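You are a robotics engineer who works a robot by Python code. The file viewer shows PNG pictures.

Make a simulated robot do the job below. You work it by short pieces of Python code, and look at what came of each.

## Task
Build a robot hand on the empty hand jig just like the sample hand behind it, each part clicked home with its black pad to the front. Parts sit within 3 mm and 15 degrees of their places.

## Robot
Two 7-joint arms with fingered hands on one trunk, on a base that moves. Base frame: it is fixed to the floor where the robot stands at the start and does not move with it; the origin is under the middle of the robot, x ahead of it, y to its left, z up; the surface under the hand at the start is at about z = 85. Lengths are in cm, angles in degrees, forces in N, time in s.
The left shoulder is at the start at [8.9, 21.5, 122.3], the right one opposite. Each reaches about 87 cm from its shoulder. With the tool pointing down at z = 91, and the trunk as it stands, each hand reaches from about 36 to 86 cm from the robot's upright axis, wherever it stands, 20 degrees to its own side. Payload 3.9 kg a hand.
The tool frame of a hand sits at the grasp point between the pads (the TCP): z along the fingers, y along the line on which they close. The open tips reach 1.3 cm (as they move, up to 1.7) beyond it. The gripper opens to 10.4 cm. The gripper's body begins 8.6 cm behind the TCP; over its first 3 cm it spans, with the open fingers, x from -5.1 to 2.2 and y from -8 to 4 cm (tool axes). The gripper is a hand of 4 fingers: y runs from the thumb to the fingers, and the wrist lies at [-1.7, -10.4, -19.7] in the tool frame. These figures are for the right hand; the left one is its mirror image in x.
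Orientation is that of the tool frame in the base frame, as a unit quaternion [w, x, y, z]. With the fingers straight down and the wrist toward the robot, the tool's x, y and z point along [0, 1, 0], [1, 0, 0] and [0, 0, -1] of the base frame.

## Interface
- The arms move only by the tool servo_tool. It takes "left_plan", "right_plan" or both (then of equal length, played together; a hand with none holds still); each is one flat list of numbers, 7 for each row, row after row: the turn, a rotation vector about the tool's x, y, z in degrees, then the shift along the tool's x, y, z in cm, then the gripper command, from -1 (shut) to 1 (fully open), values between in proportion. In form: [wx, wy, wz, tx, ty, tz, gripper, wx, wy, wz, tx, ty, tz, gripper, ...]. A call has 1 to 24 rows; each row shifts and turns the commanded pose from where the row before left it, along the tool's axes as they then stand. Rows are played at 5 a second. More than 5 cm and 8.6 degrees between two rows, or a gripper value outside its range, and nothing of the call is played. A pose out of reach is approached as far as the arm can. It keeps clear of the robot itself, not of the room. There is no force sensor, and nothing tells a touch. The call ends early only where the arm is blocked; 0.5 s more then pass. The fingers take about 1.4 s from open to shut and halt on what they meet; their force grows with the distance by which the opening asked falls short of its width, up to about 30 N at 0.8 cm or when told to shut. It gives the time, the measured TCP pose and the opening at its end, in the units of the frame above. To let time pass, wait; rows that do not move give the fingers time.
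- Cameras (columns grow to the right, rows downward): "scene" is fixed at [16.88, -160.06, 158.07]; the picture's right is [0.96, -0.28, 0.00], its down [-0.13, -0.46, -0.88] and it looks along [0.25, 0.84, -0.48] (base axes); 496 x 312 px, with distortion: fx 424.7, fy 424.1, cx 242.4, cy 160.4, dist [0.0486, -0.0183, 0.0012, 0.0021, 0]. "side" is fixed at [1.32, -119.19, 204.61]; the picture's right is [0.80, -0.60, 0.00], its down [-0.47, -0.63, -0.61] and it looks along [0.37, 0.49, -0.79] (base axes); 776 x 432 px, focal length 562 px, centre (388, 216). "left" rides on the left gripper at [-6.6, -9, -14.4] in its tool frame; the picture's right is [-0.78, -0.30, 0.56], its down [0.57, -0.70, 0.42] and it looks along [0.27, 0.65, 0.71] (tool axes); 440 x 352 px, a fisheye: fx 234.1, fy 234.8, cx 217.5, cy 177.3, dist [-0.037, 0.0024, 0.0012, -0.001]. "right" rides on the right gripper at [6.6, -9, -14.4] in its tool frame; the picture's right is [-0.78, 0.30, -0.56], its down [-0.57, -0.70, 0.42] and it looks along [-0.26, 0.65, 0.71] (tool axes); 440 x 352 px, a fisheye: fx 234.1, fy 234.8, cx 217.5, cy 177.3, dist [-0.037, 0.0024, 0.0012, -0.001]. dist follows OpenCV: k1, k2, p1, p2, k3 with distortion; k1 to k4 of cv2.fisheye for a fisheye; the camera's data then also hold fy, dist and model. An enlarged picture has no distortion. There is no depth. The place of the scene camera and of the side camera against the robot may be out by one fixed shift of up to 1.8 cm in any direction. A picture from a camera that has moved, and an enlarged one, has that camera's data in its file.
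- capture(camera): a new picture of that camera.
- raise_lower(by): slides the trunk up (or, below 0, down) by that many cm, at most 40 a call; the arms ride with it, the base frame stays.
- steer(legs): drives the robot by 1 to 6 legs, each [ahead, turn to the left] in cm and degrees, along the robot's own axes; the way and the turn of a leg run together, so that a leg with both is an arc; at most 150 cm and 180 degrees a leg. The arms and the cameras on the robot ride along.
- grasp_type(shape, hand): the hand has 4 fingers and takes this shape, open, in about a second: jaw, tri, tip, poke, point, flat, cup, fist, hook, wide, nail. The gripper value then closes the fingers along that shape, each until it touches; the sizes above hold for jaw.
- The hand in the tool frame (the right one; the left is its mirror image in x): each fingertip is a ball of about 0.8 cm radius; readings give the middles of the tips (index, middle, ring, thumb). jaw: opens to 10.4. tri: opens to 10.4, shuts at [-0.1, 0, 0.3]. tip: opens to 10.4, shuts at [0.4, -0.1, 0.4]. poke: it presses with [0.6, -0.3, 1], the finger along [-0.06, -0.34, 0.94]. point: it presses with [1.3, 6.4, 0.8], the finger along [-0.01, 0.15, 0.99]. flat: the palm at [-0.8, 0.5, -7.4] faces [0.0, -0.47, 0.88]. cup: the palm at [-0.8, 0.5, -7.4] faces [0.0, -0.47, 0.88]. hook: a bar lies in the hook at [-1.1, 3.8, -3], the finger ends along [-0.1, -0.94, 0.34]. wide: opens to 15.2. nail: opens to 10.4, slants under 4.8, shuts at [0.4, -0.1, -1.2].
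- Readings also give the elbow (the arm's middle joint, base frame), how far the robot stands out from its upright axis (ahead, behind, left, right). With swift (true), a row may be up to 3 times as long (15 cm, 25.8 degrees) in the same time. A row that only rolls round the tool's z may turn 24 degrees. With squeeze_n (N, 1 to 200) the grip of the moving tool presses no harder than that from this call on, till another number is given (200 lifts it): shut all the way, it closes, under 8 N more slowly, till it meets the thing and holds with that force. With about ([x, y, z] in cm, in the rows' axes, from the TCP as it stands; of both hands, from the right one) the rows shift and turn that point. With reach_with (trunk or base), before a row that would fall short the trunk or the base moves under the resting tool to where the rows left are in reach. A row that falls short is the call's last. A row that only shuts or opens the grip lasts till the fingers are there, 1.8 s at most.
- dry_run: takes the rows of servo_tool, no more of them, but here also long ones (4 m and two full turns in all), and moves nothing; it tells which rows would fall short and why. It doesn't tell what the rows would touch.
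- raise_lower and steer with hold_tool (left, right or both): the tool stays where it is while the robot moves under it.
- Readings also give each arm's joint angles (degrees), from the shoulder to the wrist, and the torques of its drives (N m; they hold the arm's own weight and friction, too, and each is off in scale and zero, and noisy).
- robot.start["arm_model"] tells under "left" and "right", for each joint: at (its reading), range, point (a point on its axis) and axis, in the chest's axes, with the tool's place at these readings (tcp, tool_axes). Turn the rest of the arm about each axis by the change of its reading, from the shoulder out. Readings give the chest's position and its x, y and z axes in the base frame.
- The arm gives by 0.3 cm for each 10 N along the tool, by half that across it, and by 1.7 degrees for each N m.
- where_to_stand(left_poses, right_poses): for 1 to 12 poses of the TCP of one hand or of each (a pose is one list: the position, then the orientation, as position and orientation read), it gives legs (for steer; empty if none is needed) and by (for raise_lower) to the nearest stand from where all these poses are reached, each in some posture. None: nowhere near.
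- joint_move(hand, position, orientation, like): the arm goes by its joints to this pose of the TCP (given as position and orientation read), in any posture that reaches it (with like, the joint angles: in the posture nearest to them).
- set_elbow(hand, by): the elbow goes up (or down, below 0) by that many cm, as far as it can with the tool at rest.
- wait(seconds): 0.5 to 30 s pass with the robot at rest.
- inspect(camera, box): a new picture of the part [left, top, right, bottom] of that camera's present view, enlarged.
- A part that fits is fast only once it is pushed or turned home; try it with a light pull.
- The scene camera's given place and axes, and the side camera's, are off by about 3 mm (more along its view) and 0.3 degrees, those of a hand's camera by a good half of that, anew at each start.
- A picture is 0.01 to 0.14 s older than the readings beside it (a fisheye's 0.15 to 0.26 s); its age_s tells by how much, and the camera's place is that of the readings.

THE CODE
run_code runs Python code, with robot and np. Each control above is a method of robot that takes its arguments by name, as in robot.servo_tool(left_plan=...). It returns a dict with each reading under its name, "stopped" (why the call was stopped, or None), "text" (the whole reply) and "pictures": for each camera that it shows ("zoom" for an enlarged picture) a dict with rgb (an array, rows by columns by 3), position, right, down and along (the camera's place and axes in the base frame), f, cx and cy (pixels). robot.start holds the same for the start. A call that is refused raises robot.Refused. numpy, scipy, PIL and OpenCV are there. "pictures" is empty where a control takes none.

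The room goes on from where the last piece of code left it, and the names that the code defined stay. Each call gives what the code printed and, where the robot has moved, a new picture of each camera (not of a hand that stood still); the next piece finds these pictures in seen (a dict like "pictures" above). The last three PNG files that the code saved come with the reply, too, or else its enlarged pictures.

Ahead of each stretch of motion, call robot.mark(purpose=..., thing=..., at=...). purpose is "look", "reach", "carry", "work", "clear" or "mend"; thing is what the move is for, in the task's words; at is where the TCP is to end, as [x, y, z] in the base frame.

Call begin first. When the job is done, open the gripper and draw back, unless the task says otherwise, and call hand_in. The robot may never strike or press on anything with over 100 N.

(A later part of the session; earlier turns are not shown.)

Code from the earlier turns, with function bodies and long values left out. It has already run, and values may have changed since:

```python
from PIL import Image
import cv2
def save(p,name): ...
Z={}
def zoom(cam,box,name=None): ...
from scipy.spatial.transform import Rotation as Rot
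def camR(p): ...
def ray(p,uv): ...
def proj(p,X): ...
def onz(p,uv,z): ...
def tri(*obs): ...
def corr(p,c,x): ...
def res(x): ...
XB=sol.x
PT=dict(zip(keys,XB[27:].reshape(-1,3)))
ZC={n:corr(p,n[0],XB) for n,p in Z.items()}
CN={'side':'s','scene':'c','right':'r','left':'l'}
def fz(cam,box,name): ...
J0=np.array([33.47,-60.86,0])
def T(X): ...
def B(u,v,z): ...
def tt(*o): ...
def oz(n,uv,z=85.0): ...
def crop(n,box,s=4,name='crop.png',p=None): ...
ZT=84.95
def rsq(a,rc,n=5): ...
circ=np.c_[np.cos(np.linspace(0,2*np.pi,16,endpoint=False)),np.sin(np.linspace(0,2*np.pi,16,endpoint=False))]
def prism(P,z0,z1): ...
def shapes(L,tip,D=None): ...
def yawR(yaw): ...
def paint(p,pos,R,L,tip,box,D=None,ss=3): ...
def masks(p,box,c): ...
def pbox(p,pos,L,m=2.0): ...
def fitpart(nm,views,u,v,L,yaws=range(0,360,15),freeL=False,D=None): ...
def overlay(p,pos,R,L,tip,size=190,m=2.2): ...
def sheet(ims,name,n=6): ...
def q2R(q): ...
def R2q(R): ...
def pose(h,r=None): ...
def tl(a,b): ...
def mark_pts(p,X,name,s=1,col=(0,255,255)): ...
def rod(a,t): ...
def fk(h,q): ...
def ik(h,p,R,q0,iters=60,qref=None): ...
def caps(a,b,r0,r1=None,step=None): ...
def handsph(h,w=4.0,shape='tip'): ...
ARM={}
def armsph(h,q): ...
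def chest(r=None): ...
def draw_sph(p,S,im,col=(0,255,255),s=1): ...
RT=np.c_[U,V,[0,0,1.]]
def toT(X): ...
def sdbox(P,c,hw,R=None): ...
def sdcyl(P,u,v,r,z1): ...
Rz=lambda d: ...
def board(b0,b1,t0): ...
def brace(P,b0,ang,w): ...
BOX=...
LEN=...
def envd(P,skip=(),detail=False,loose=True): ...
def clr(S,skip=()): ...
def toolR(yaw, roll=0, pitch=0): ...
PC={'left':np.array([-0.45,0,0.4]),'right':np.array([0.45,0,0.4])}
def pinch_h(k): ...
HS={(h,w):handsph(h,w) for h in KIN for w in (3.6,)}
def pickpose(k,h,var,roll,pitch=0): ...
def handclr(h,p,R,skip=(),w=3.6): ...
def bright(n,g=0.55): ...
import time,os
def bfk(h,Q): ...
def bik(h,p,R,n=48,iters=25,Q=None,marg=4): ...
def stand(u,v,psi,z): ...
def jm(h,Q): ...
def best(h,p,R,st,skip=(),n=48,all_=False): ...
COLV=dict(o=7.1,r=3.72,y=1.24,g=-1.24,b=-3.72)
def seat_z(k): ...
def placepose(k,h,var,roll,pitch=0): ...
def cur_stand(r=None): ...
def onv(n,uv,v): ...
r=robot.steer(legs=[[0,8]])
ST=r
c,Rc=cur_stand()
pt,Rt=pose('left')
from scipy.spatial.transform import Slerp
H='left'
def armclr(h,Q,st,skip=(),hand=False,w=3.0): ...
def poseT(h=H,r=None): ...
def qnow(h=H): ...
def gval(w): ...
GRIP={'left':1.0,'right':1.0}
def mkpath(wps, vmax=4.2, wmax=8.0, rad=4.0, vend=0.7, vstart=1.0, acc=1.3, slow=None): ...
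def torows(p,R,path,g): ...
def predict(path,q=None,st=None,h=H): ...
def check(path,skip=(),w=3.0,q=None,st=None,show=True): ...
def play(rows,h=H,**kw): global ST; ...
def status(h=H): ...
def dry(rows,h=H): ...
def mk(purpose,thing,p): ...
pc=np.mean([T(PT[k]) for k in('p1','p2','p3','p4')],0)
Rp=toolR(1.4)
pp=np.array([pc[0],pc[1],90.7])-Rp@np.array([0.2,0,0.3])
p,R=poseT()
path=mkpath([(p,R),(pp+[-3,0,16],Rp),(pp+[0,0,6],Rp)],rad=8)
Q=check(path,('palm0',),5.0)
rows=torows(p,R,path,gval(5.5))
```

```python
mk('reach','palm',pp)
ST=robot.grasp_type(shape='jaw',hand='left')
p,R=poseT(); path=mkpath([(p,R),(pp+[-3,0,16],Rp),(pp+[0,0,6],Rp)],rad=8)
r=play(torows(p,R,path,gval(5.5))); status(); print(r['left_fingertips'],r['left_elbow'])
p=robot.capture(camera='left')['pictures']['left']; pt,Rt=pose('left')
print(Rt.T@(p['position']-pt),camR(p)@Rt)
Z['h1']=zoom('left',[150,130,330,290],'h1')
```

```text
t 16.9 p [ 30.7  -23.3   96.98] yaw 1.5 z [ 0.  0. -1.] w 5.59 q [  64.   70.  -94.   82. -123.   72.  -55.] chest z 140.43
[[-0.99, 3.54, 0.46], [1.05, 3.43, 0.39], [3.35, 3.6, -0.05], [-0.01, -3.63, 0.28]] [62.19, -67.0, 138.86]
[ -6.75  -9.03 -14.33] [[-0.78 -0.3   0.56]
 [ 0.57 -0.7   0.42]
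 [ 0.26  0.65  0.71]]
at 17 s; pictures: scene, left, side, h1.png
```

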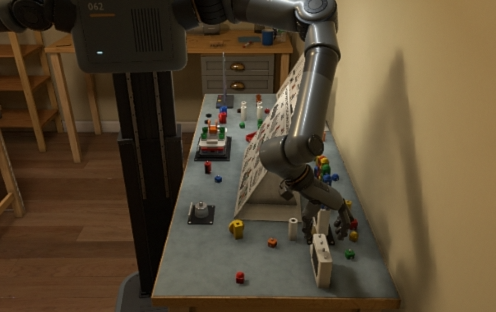

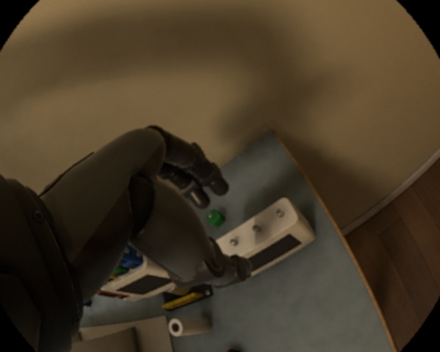

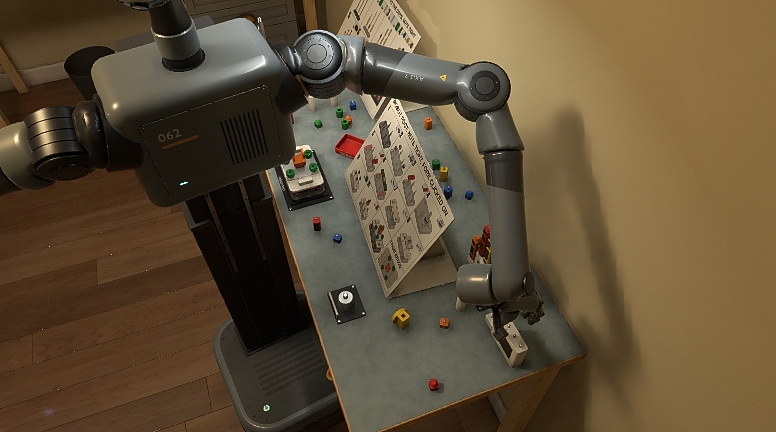

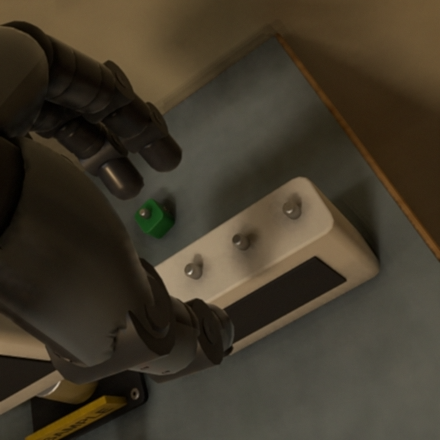

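```python
def gz(p,name,g=0.6,s=2,pts=None):
    im=cv2.resize((255*(np.asarray(p['rgb'])/255.)**g).astype(np.uint8),None,fx=s,fy=s,interpolation=cv2.INTER_CUBIC)
    if pts is not None:
        for uv in proj(p,pts): cv2.circle(im,tuple(int(round(((c+.5)*s-.5)*16)) for c in uv),32,(0,255,255),-1,cv2.LINE_AA,4)
    Image.fromarray(im).save(name)
pt,Rt=pose('left'); tips=np.array(ST['left_fingertips'])@Rt.T+pt
gz(Z['h1'],'h1.png',pts=np.r_[[PT[k] for k in('p1','p2','p3','p4','gk')],tips])
p=fz('scene',[295,190,378,262],'c1'); gz(p,'c1.png',pts=np.r_[[PT[k] for k in('p1','p2','p3','p4','gk')],tips])
```

```text
at 17 s; pictures: h1.png, c1.png
```

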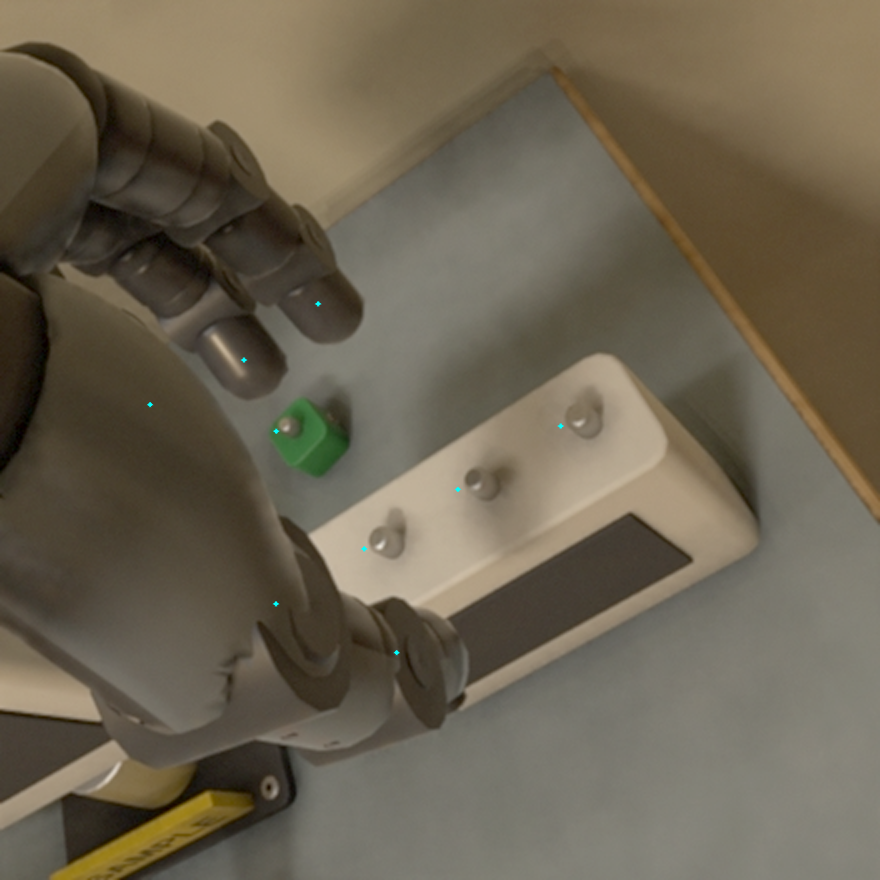

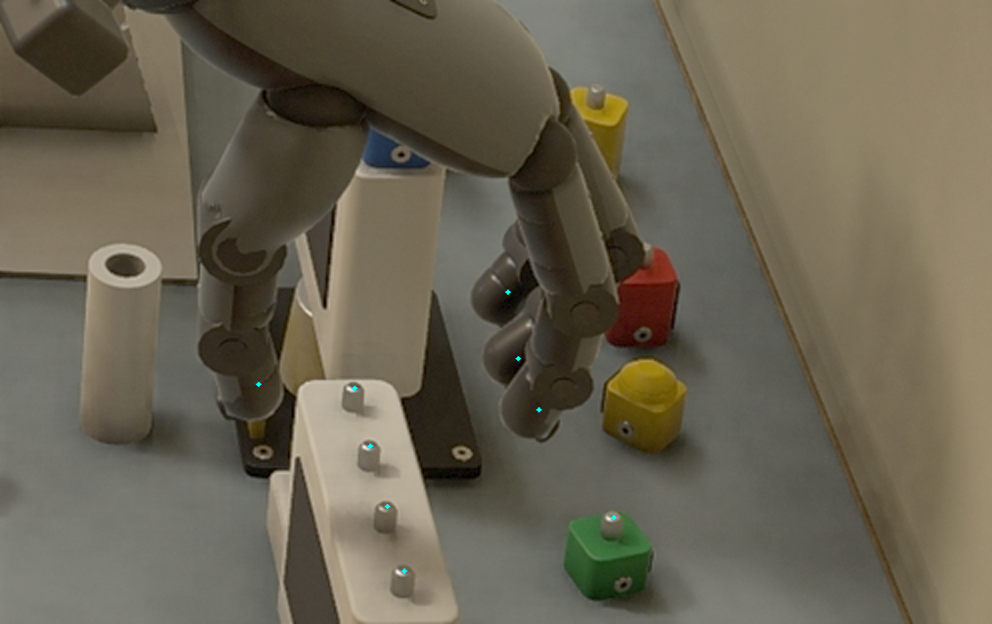

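```python
def rel(d,g=None,n=None,dR=None,vmax=4.2,vend=0.7,vstart=1.0,about=None):
    # rows for a straight shift d (table axes) and a turn dR (table axes) about a tool point
    p,R=poseT(); R1=R if dR is None else dR@R; a=np.zeros(3) if about is None else np.array(about)
    p1=p+np.array(d,float)+R@a-R1@a
    path=mkpath([(p,R),(p1,R1)],vmax=vmax,vend=vend,vstart=vstart)
    return torows(p,R,path,GRIP[H] if g is None else g)
def griprow(g): return np.array([[0,0,0,0,0,0,g]])
r=play(np.r_[rel([0,0,-6]),griprow(-1)],squeeze_n=25); status(); print(r['left_fingertips'])
pt,Rt=pose('left'); tips=np.array(ST['left_fingertips'])@Rt.T+pt
Z['h1']=zoom('left',[150,130,330,290],'h1'); gz(Z['h1'],'h1.png',pts=tips)
p=fz('scene',[285,215,368,292],'c1'); gz(p,'c1.png',pts=np.r_[[PT[k] for k in('p1','p2','p3','p4','gk')],tips])
```

```text
t 19.9 p [ 30.71 -23.44  91.  ] yaw 1.5 z [ 0.  0. -1.] w 2.17 q [  59.   62.  -95.   73. -126.   67.  -53.] chest z 140.43
[[-0.78, 1.81, 0.36], [1.07, 1.77, 0.34], [2.99, 1.71, 0.0], [-0.15, -2.26, 0.29]]
at 20 s; pictures: scene, left, side, h1.png, c1.png
```

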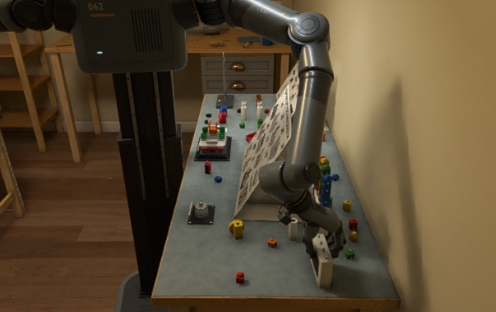

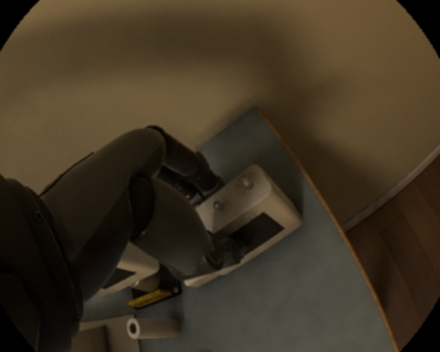

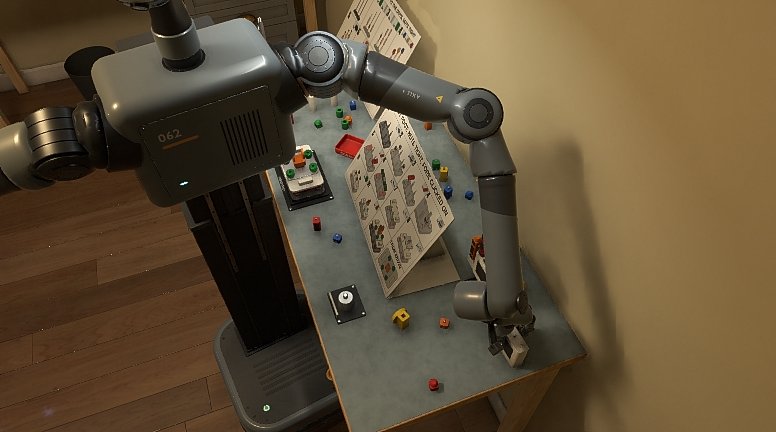

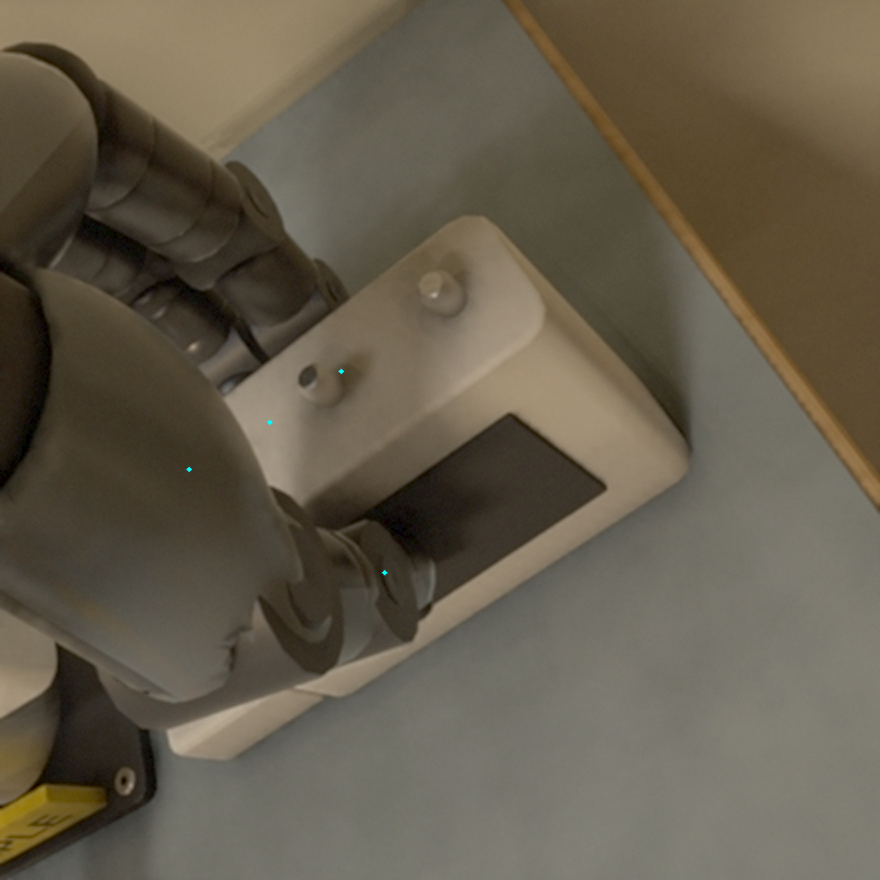

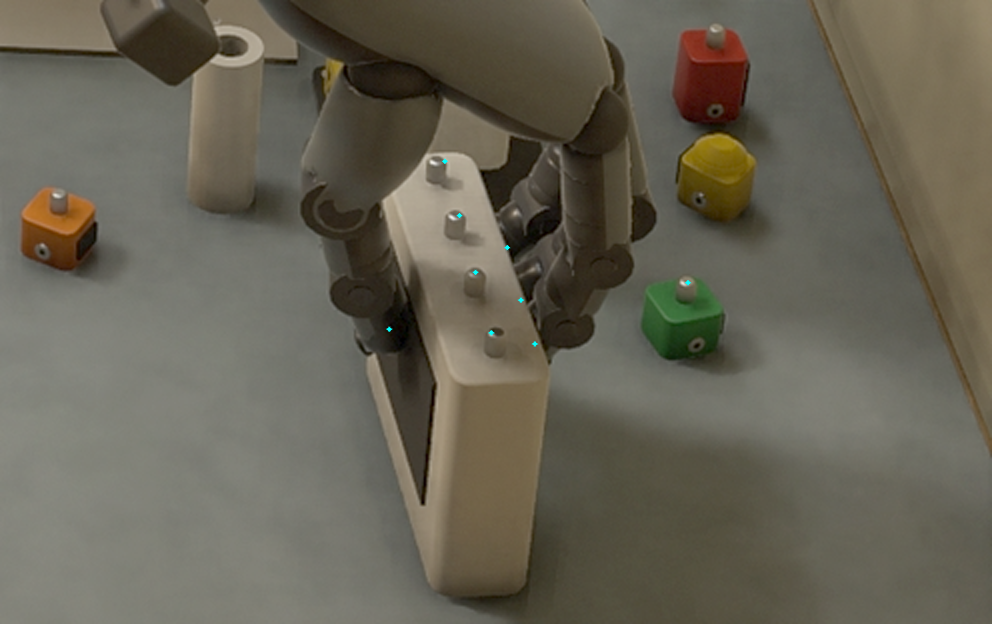

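```python
p,R=poseT(); cen=np.array([30.5,-23.18,ZT]); off=R.T@(cen-p)
R1=Rz(-3.5)@R; p1=np.array([0.02,0.01,90.4])-R1@off
path=mkpath([(p,R),(p+[0,0,6.5],R),(np.array([3,-19,p[2]+8]),R1),(p1+[0,0,2],R1),(p1,R1)],rad=5)
Q=check(path,('palm0','jig'),5.0)
PS=np.array([[0,v,z,1.6] for v in np.linspace(-3.6,7,8) for z in(1.5,4,7)]); PSt=(PS[:,:3]+cen-p)@R
cl=[clr(np.c_[PSt@Rr.T+pr,PS[:,3]],('palm0','table','jig')) for pr,Rr in path]; print(min(cl))
if min(cl)[0]>1.5:
    mk('carry','palm',p1-[0,0,2]); r=play(torows(p,R,path,-1)); status(); print(r['left_fingertips'])
    fz('scene',[165,160,248,232],'c1'); gz(ZC['c1'],'c1.png',pts=[PT['jig_pin']])
    fz('side',[295,240,405,325],'s1'); gz(ZC['s1'],'s1.png',pts=[PT['jig_pin']],s=1)
```

```text
rows 17 ik True arm 5.6 brace1 self 5.1 hand 4.4 sample @3 jm 7 q [  58.   42. -100.  122. -130.  107.    2.]
(np.float64(0.8133793734098247), 'sample')
at 20 s; pictures: none, as the robot has not moved
```

```python
path=mkpath([(p,R),(p+[-0.5,-0.8,6.5],R),(np.array([3,-19,p[2]+8]),R1),(p1+[0,0,2],R1),(p1,R1)],rad=5)
cl=[clr(np.c_[PSt@Rr.T+pr,PS[:,3]],('palm0','table','jig')) for pr,Rr in path]; print(np.array([c[0] for c in cl]))
mk('carry','palm',p1-[0,0,2]); r=play(torows(p,R,path,-1)); status(); print(r['left_fingertips'])
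fz('scene',[165,160,248,232],'c1'); gz(ZC['c1'],'c1.png',pts=[PT['jig_pin']])
fz('side',[295,240,405,325],'s1'); gz(ZC['s1'],'s1.png',pts=[PT['jig_pin']],s=1)
```

```text
[0.94 1.23 1.72 3.59 3.75 4.76 4.13 3.01 3.33 4.31 5.36 5.95 6.56 7.28 8.49 8.34 8.17]
t 23.8 p [ 0.21 -0.1  96.41] yaw -2.0 z [ 0. -0. -1.] w 2.0 q [  66.   38. -109.  121. -124.  100.    7.] chest z 140.57
[[-0.78, 1.81, 0.36], [1.12, 1.82, 0.38], [3.0, 1.85, 0.01], [0.03, -2.23, 0.26]]
at 24 s; pictures: scene, left, side, c1.png, s1.png
```

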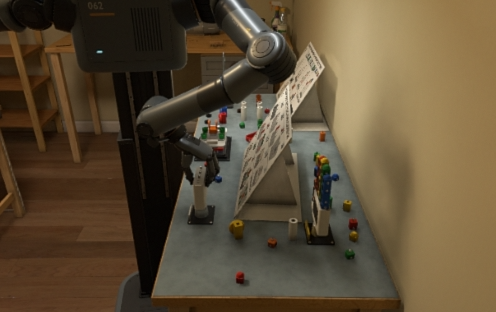

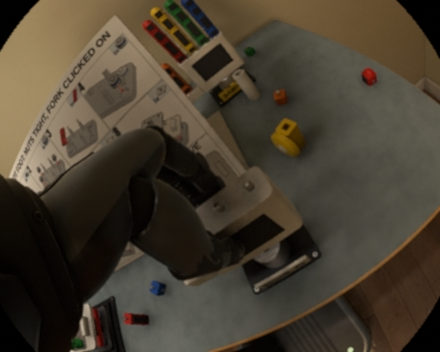

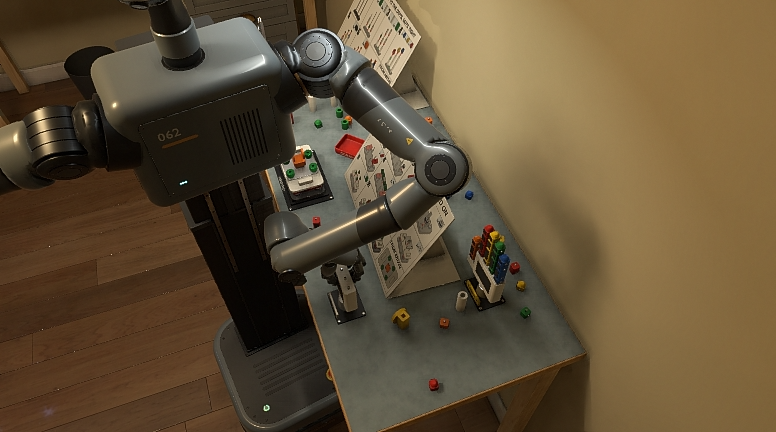

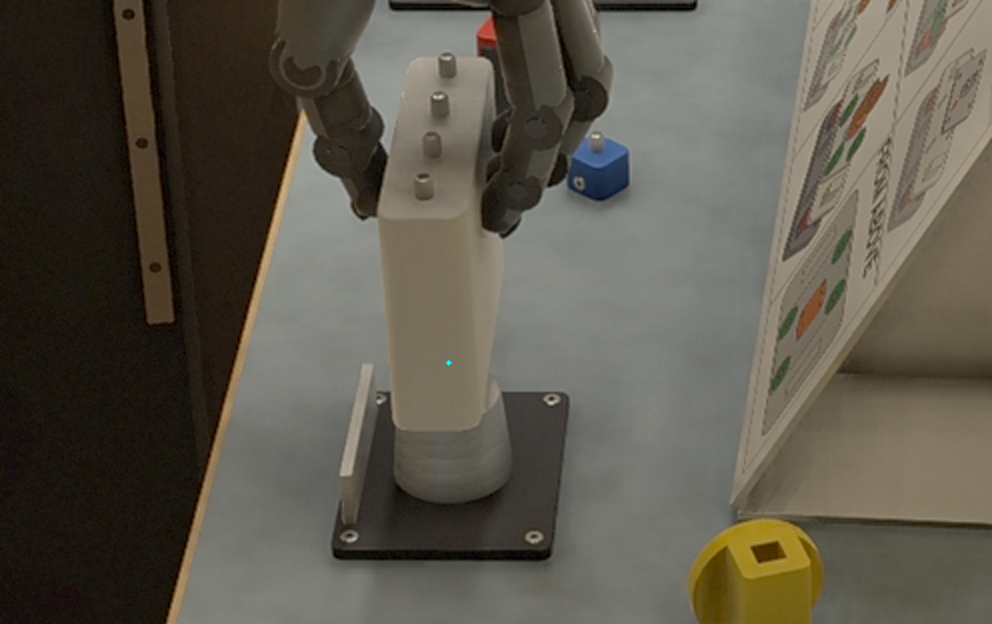

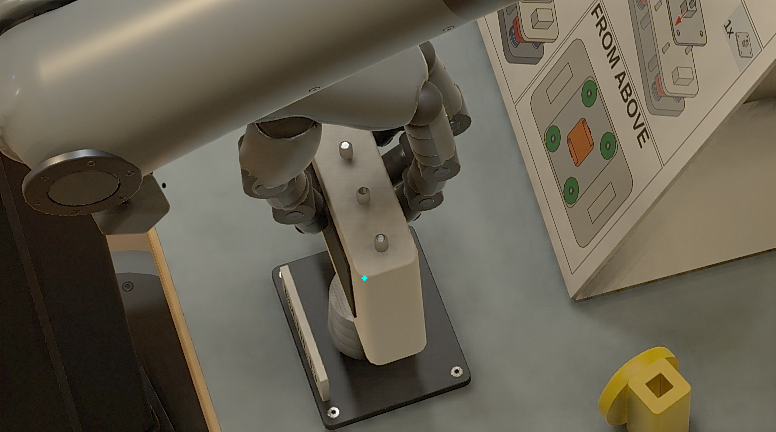

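```python
def h2(uv,s=2): return ((uv[0]+.5)/s-.5,(uv[1]+.5)/s-.5)
pins=np.array([tt(('c1',h2(a)),('s1',b))[0] for a,b in[((440,96),(347,146)),((432,136),(364,192)),((423,178),(381,238))]]); print(pins)
def rrect(a,b,rc,n=5):
    o=[]
    for k,(sx,sy) in enumerate([(1,1),(-1,1),(-1,-1),(1,-1)]):
        for t in np.linspace(0,90,n)+90*k: o.append([sx*(a-rc)+rc*np.cos(np.radians(t)),sy*(b-rc)+rc*np.sin(np.radians(t))])
    return np.array(o)
PALM=dict(a=1.25,b=5.2,h=7.9)
def draw_palm(p,pos,R,name,s=2,g=0.6):
    im=cv2.resize((255*(np.asarray(p['rgb'])/255.)**g).astype(np.uint8),None,fx=s,fy=s,interpolation=cv2.INTER_CUBIC)
    o=rrect(PALM['a'],PALM['b'],0.5); f=lambda P: np.round(((proj(p,(P@R.T+pos)@RT.T+J0)+.5)*s-.5)*16).astype(np.int32)
    for z in(0.05,PALM['h']-0.05): cv2.polylines(im,[f(np.c_[o,np.full(len(o),z)])],True,(0,255,255),1,cv2.LINE_AA,4)
    for v in(3.73,1.24,-1.24,-3.73): cv2.polylines(im,[cv2.convexHull(f(prism(circ*0.27+[0,v],PALM['h'],PALM['h']+0.58)))],True,(255,0,255),1,cv2.LINE_AA,4)
    if name: Image.fromarray(im).save(name)
    return im
a=draw_palm(ZC['c_palm'],np.array([30.53,-23.18,ZT]),Rz(1.35),None)[60:624,200:520]
pos=np.array([pins[0,0]*0.5+pins[1,0]*0.5,pins[0,1]*.5+pins[1,1]*.5,pins[:,2].mean()-8.48]); print(pos)
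b=draw_palm(ZC['c1'],pos,Rz(0),None)[0:564,280:600]; c=draw_palm(ZC['s1'],pos,Rz(0),None)[250:814,560:960]
Image.fromarray(np.hstack([a,b,c])).save('k.png')
Z['h2']=zoom('left',[135,0,275,125],'h2'); gz(Z['h2'],'h2.png')
```

```text
[[ 0.17  1.05 99.01]
 [ 0.16 -1.42 99.  ]
 [ 0.13 -3.82 98.93]]
[ 0.17 -0.19 90.5 ]
at 24 s; pictures: k.png, h2.png
```

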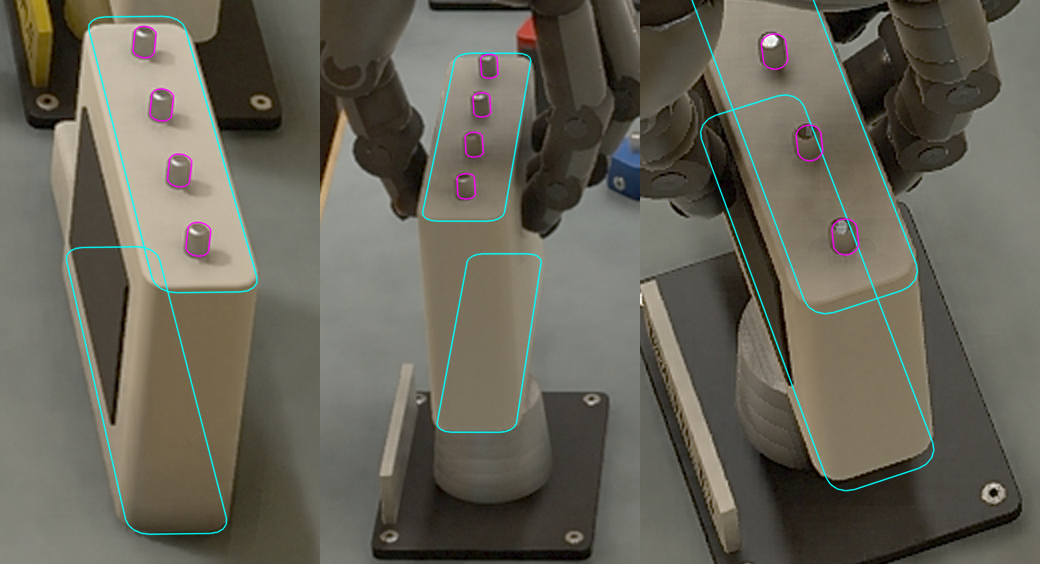

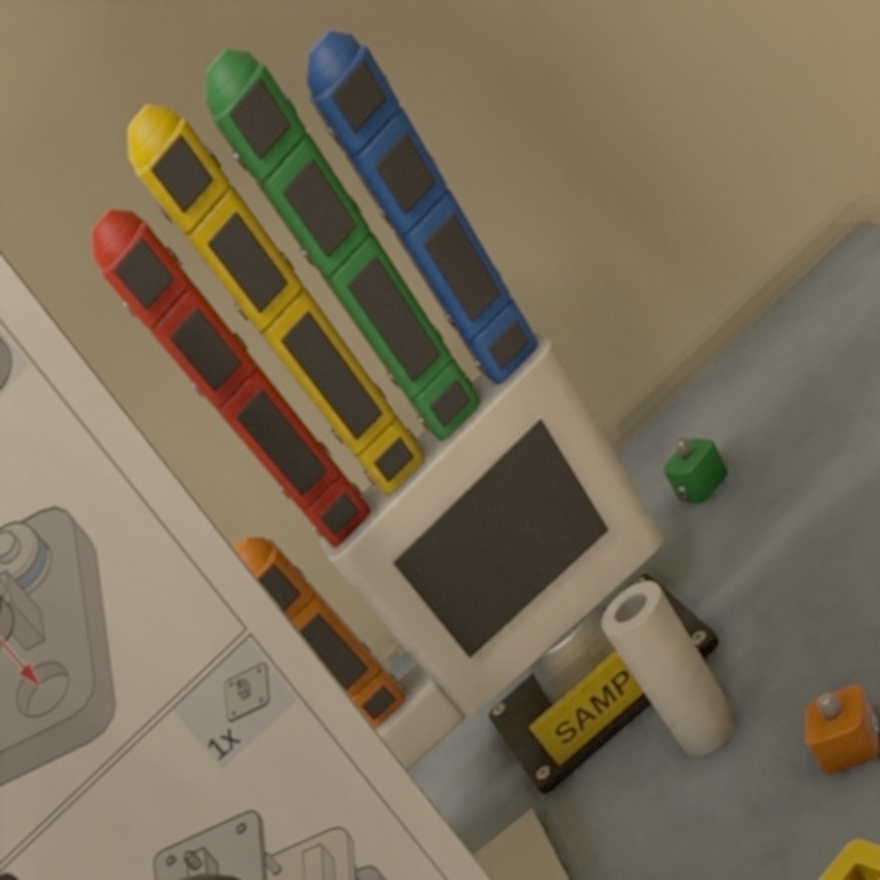

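```python
PALM.update(a=1.3,b=5.1)
mk('carry','palm',poseT()[0]+[-0.09,0.14,-2.0])
r=play(np.r_[rel([-0.09,0.14,-0.7]),rel([0,0,-1.3],vmax=0.45,vstart=0.45,vend=0.4)]); status(); print(r['left_fingertips'],r['left_joint torques'])
fz('scene',[165,160,248,232],'c1'); fz('side',[295,240,405,325],'s1')
pos=np.array([0.02,0.01,88.5])
b=draw_palm(ZC['c1'],pos,Rz(0),None)[0:564,280:600]; c=draw_palm(ZC['s1'],pos,Rz(0),None)[250:814,560:960]
Image.fromarray(np.hstack([b,c])).save('k.png')
```

```text
t 25.1 p [ 0.17 -0.   94.52] yaw -2.0 z [ 0. -0. -1.] w 1.98 q [  65.   36. -110.  118. -125.   99.    7.] chest z 140.58
[[-0.78, 1.81, 0.36], [1.12, 1.82, 0.38], [3.02, 1.68, 0.04], [-0.1, -2.21, 0.29]] [9.62, 1.72, 4.19, 3.55, 0.66, 0.14, 0.07]
at 25 s; pictures: scene, left, side, c1.png, s1.png, k.png
```

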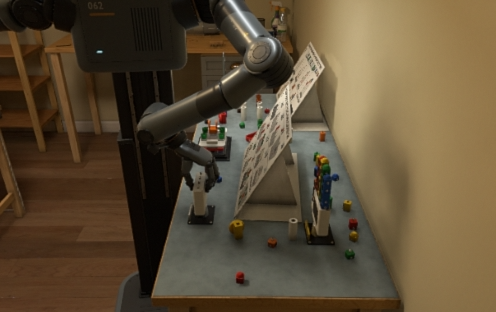

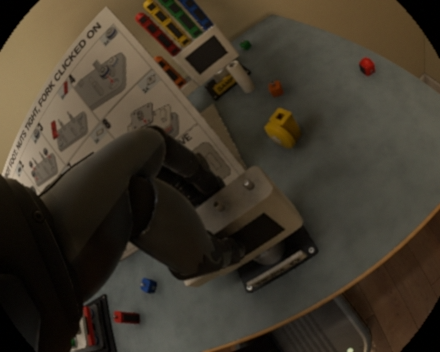

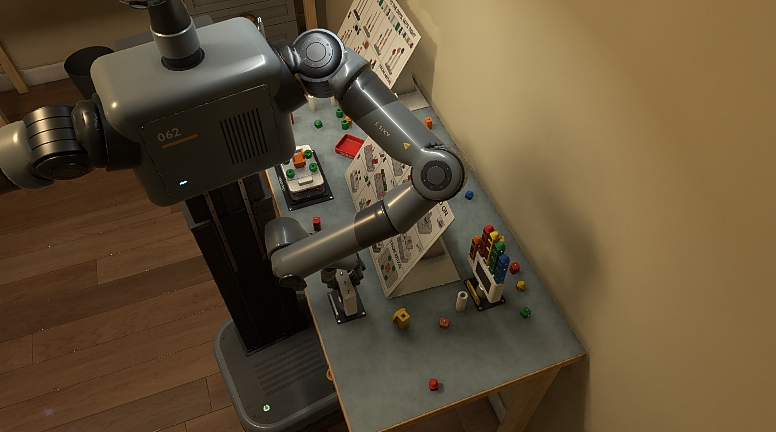

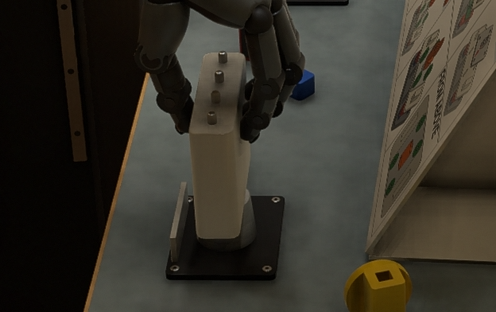

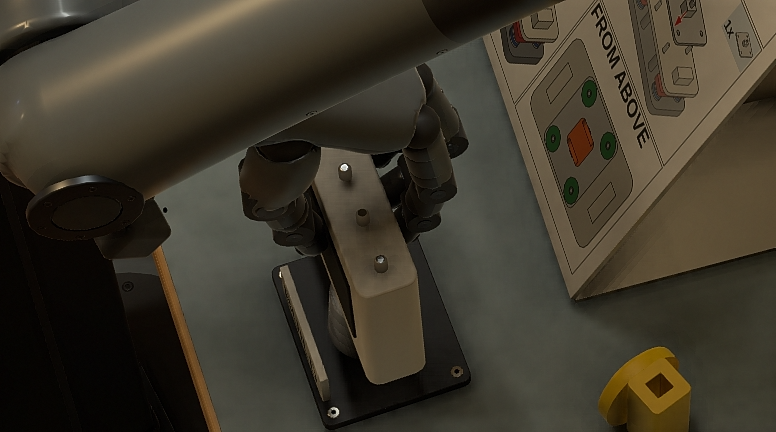

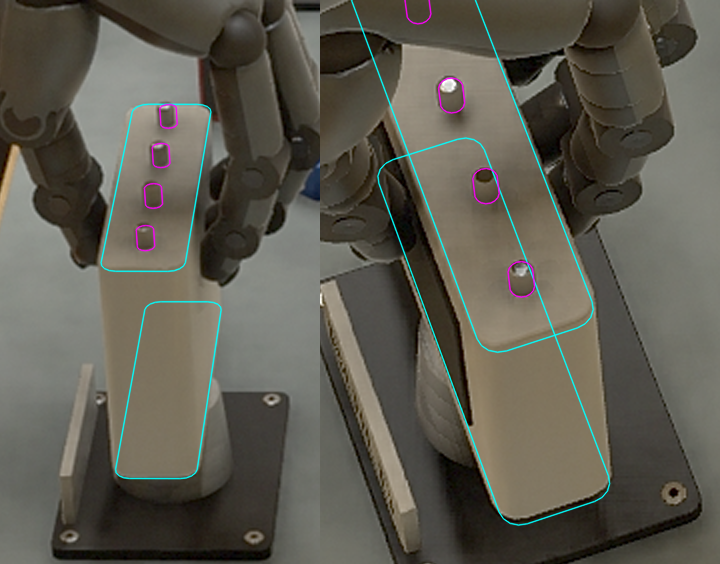

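```python
def fz(cam,box,name):
    p=robot.inspect(camera=cam,box=box)['pictures']['zoom']; ZC[name]=corr(p,CN[cam],XB) if cam in('side','scene') else p; return ZC[name]
def force(r0,r1=None,h=H):
    r1=r1 or ST; q=np.array(r1[h+'_joint angles']); p,R,P,A,_=fk(h,q); J=np.cross(A,p-P)/100
    dt=np.array(r1[h+'_joint torques'])-np.array(r0[h+'_joint torques'])
    F=np.linalg.lstsq(J,dt,rcond=None)[0]; return cur_stand(r1)[1]@F   # force the hand puts on the world, table axes
def pinz(name='c1'):
    return None
r0=ST; mk('work','palm',poseT()[0]+[0,0,-0.3]); logs=[]
for i in range(2):
    r=play(rel([0,0,-0.4],vmax=0.2,vstart=0.2,vend=0.2)); print(poseT()[0],force(r0),r['left_fingertips'][0],r['left_fingertips'][3])
    fz('scene',[165,160,248,232],'c1'); logs.append(draw_palm(ZC['c1'],np.array([0.02,0.01,88.33]),Rz(0),None)[0:564,280:600])
fz('side',[295,240,405,325],'s1'); logs.append(draw_palm(ZC['s1'],np.array([0.02,0.01,88.33]),Rz(0),None)[250:814,560:960])
Image.fromarray(np.hstack(logs)).save('k.png')
```

```text
[ 0.02 -0.17 94.47] [ -1.5    1.52 -11.74] [-0.78, 1.81, 0.36] [-0.1, -2.21, 0.29]
[ 0.01 -0.17 94.42] [ -1.7    0.91 -16.44] [-0.78, 1.81, 0.36] [-0.11, -2.17, 0.27]
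at 26 s; pictures: scene, side, k.png
```

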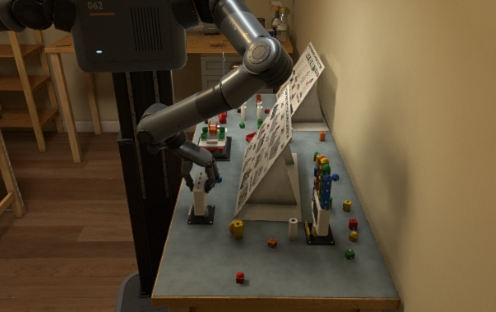

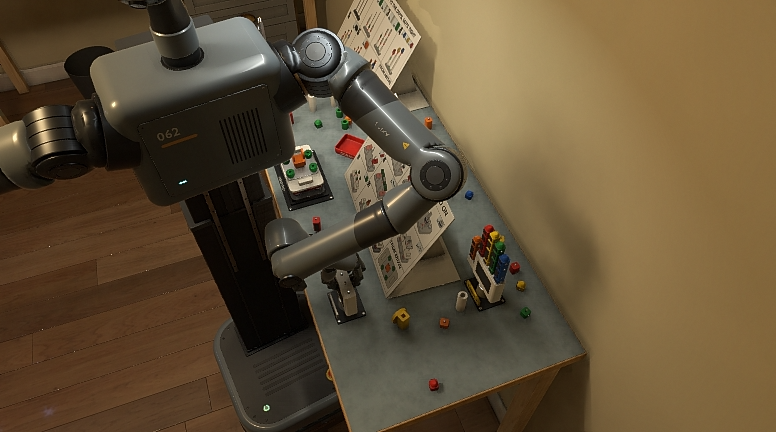

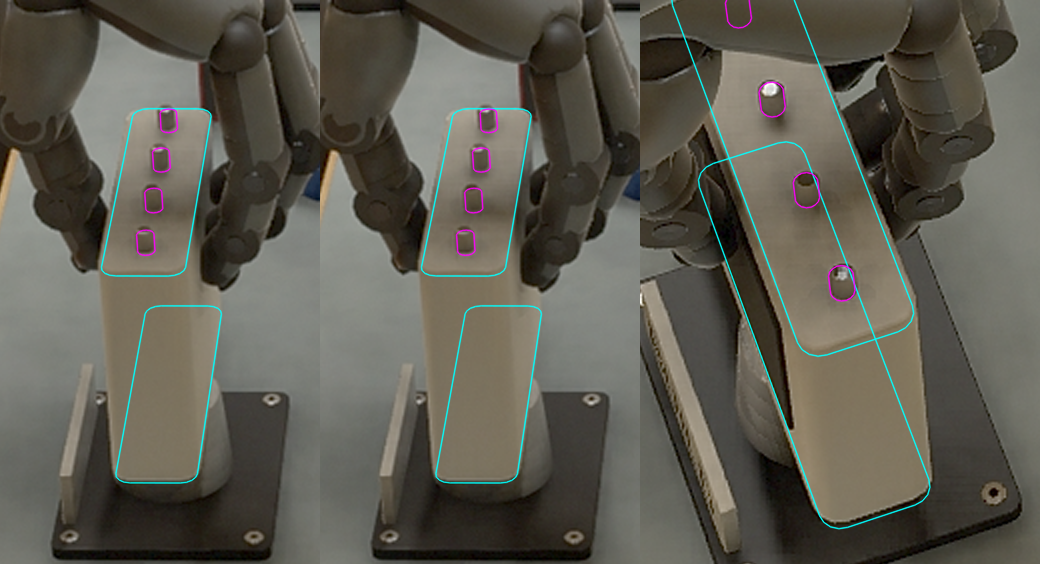

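```python
r=play(rel([0,0,0.95],vmax=0.35,vstart=0.35,vend=0.3)); print(poseT()[0],force(r0),r['left_fingertips'][0],r['left_fingertips'][3])
fz('scene',[165,160,248,232],'c1'); logs=[draw_palm(ZC['c1'],np.array([0.02,0.01,88.33]),Rz(0),None)[0:564,280:600]]
fz('scene',[280,180,363,252],'c2'); logs.append(draw_palm(ZC['c2'],np.array([32.42,-8.5,88.33]),Rz(0),None)[0:564,330:650])
logs.append(draw_palm(ZC['s_sample'],np.array([32.42,-8.5,88.33]),Rz(0),None)[260:824,560:960])
Image.fromarray(np.hstack(logs)).save('k.png')
```

```text
[ 0.15 -0.16 94.54] [-0.27  2.12  5.29] [-0.78, 1.81, 0.36] [-0.1, -2.17, 0.3]
at 27 s; pictures: scene, side, k.png
```

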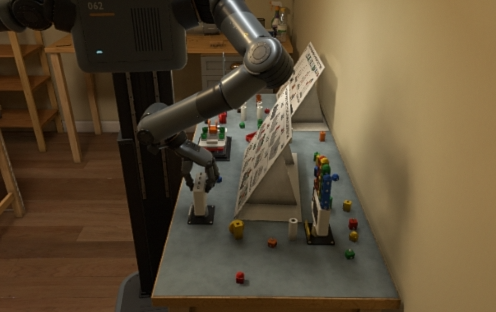

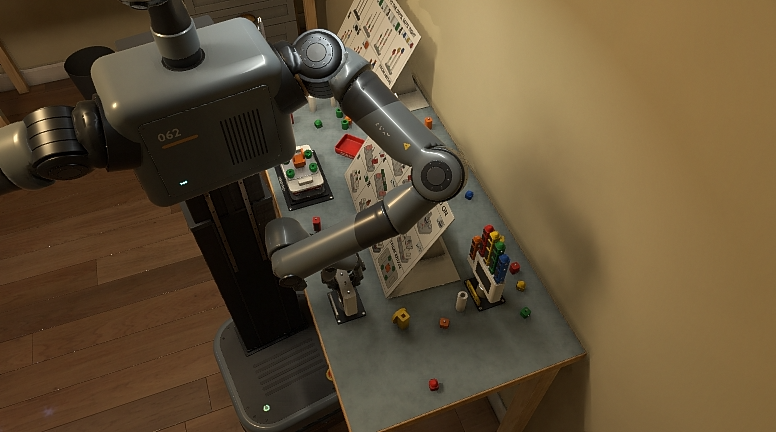

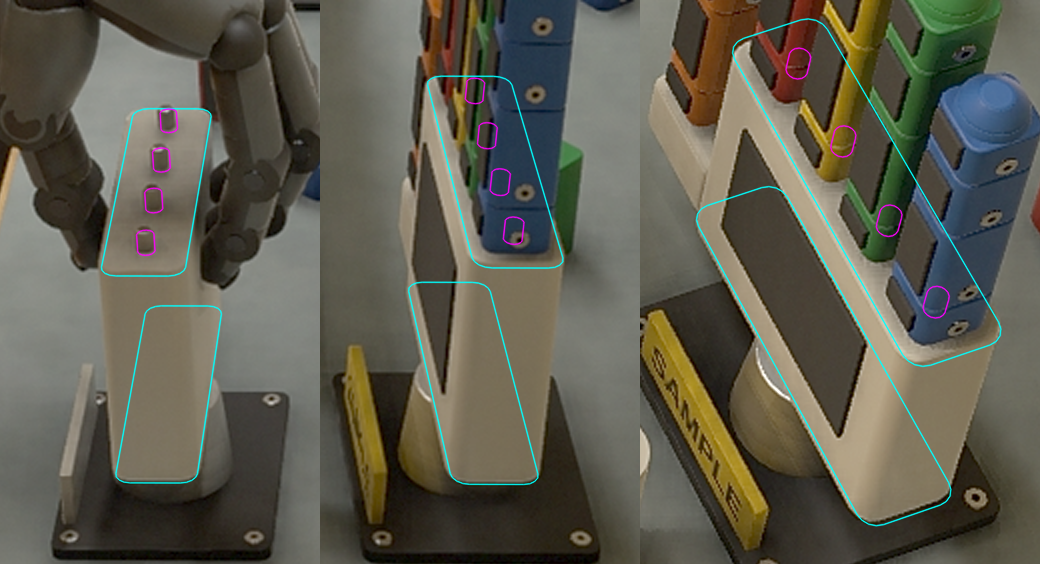

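```python
BOX.pop('palm0'); Z0=96.32
BOX['palm']=(np.array([0,0,92.36]),np.array([1.35,5.1,3.96]),None); BOX['tblock']=(np.array([0,6.7,89.45]),np.array([1.3,1.75,1.05]),None)
PLACED={}
def pins_now():
    o={}
    for c in 'orygb':
        ks=[k for k in PLACED if k[0]==c]; z=(Z0-5.8 if c=='o' else Z0)+sum(LEN[k] for k in ks); o[c]=(z,ks)
    return o
def update_asm():
    for c,(z,ks) in pins_now().items():
        z0=Z0-5.8 if c=='o' else Z0
        if ks: BOX['col_'+c]=(np.array([0,COLV[c],(z0+z)/2]),np.array([1.05,1.0,(z-z0)/2]),None)
        tip=any(k[1]=='t' for k in ks); BOX['pin_'+c]=(np.array([0,COLV[c],z+0.3]),np.array([0.6,0.6,0.5]) if tip else np.array([0.25,0.25,0.28]),None)
update_asm()
def ypr(R):
    y=R[:,1]; yaw=np.degrees(np.arctan2(y[1],y[0])); M=toolR(yaw).T@R; pitch=np.degrees(np.arctan2(M[2,1],M[1,1])); M=Rot.from_euler('x',-pitch,degrees=True).as_matrix()@M
    return np.array([yaw,np.degrees(np.arctan2(M[0,2],M[0,0])),pitch])
def pathclr(path,Hh,skip):
    P=np.array([p for p,R in path]); Rs=np.array([R for p,R in path]); X=np.einsum('nij,sj->nsi',Rs,Hh[:,:3])+P[:,None]
    D=envd(X.reshape(-1,3),skip); ks=list(D); M=np.array([(D[k].reshape(len(P),-1)-Hh[:,3]).min(1) for k in ks]); return M.min(0),[ks[i] for i in M.argmin(0)]
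def dens(p,R,path,m=2):
    o=[]
    for p1,R1 in path:
        w=Rot.from_matrix(R.T@R1).as_rotvec()
        for t in np.arange(1,m+1)/m: o.append((p+(p1-p)*t,R@Rot.from_rotvec(w*t).as_matrix()))
        p,R=p1,R1
    return o
def evalpath(start,path,tail,Hh,skip,q0,st,need=3.5):
    full=dens(*start,path)+tail; Q,ok=predict(full,q0,st)
    e,nm,s=armclr(H,Q,st,skip); hc,hn=pathclr(full,Hh,skip); m=jm(H,Q)
    P=np.array([p for p,R in full]); d0=np.linalg.norm(P-start[0],axis=1); d1=np.linalg.norm(P-full[-1][0],axis=1)
    h0=pathclr([start],Hh,skip)[0][0]
    req=np.minimum(np.minimum(h0+np.maximum(d0-3,0)*0.15,hc[-1]+np.maximum(d1-4,0)*0.15),need)
    dq=np.abs(np.diff(np.r_[[q0],Q[:2*len(path)]],axis=0)).max()*2
    pen=(0 if ok else 200)+20*np.maximum(req-hc,0).max()+12*np.maximum(3.5-e,0).max()+6*np.maximum(3.5-e[-1],0)+6*np.maximum(4.5-s,0).max()+1.5*np.maximum(14-m,0).max()+0.3*max(22-m[-1],0)+max(dq-20,0)
    info='rows %d ik %s hand %.1f %s (short %.1f) arm %.1f %s (end %.1f) self %.1f jm %.0f dq %.0f qend %s'%(len(path),ok,hc.min(),hn[hc.argmin()],np.maximum(req-hc,0).max(),e.min(),nm[e.argmin()],e[-1],s.min(),m.min(),dq,np.round(Q[-1]))
    return pen+0.35*len(path),info,Q
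def plan(goal,final,Hh,skip=(),start=None,q0=None,st=None,up=(0,0,6),app=(0,0,6),dirs=None,iters=60,seed=0,zmin=None,show=True):
    # start -> up -> two free via points -> approach -> goal (hover); the tail goal->final is only checked
    start=start or poseT(); q0=qnow() if q0 is None else q0; st=st or cur_stand(); rg=np.random.default_rng(seed)
    a0=ypr(start[1]); a1=ypr(goal[1]); dy=(a1[0]-a0[0]+180)%360-180; res=[]
    tail=dens(*goal,[final],3)
    for d in (dirs or ([dy,dy-360*np.sign(dy)] if abs(dy)>100 else [dy])):
        a1_=np.r_[a0[0]+d,a1[1:]]
        def build(x):
            pa=start[0]+np.array(up)+x[0:3]; pb=goal[0]+np.array(app)+x[3:6]
            pa[2]=max(pa[2],start[0][2]+0.6*up[2]); pb[2]=max(pb[2],goal[0][2]+0.5*app[2])
            W=[start,(pa,start[1])]
            for t,o in((1/3,x[6:12]),(2/3,x[12:18])):
                W.append((pa+(pb-pa)*t+o[:3],toolR(*(a0+(a1_-a0)*t+o[3:]))))
            return mkpath(W+[(pb,goal[1]),goal],vmax=4.7,wmax=8.3,rad=5,acc=1.6,vstart=1.4,vend=1.0)
        sg=np.array([1,1,4,1,1,4]+[4,4,5,12,6,5]*2,float); cand=[]
        for za,zb in((0,0),(0,8),(8,0),(8,8),(0,20),(20,0),(14,14)):
            x=np.zeros(18); x[2]=za; x[5]=zb
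            if za+zb>=16: x[8]=max(0,zb-za)/2; x[14]=max(0,za-zb)/2
            path=build(x); cand.append((evalpath(start,path,tail,Hh,skip,q0,st),x,path))
        b=min(cand,key=lambda c:c[0][0])
        for it in range(iters):
            if b[0][0]-0.35*len(b[2])<0.3 and it>=iters//4: break
            if b[0][0]>200 and it>=iters//3: break
            x=b[1]+sg*rg.normal(size=18)*(rg.random(18)<0.3)*rg.choice([0.4,1.0])
            if it%5==4: x=b[1]*np.where(rg.random(18)<0.5,0.6,1)
            try: path=build(x)
            except Exception: continue
            ev=evalpath(start,path,tail,Hh,skip,q0,st)
            if ev[0]+0.01*np.abs(x/sg).sum()<b[0][0]+0.01*np.abs(b[1]/sg).sum(): b=(ev,x,path)
        if show: print('turn %.0f cost %.1f'%(d,b[0][0]),b[0][1])
        res.append(b)
    b=min(res,key=lambda c:c[0][0]); return b[2],b[0][2]
def heldsph(k,roll=0,pitch=0):
    Rt=toolR(0,roll,pitch); S=caps((0,0,0.9-pinch_h(k)),(0,0,LEN[k]-pinch_h(k)-0.3),0.95); S[:,:3]=S[:,:3]@Rt+PC[H]
    return np.r_[HS[(H,2.2)],S]
p,R=poseT(); s1=(p+[0,0,8],R); q1=predict([s1])[0][-1]
t0=time.time()
for var,ro in((2,-20),(2,-10)):
    fin=pickpose('ok',H,var,ro); hov=(fin[0]+[0,0,3.5],fin[1])
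    path,Q=plan(hov,fin,HS[(H,3.6)],('ok','table'),start=s1,q0=q1,up=(0,0,1))
print(time.time()-t0)
```

```text
turn 152 cost 58.7 rows 26 ik True hand 2.3 yp (short 0.0) arm 1.0 sample (end 1.0) self 4.6 jm 11 dq 9 qend [  49.   45. -100.   40.  -52.   81.   48.]
turn -208 cost 441.2 rows 36 ik False hand 2.3 yp (short 0.0) arm 4.2 board1 (end 4.2) self -7.0 jm 3 dq 157 qend [ -63.  144.   11.  113. -161.  -24. -169.]
turn 152 cost 95.7 rows 26 ik True hand 0.2 sample (short 0.1) arm -0.9 sample (end -0.9) self 4.5 jm 11 dq 7 qend [ 48.  54. -98.  51. -48.  72.  42.]
turn -208 cost 438.7 rows 34 ik False hand 0.0 sample (short 0.4) arm 4.3 board1 (end 4.3) self -6.3 jm 3 dq 152 qend [ -63.  144.   12.  112. -161.  -25. -169.]
124.50637435913086
at 27 s; pictures: none, as the robot has not moved
```

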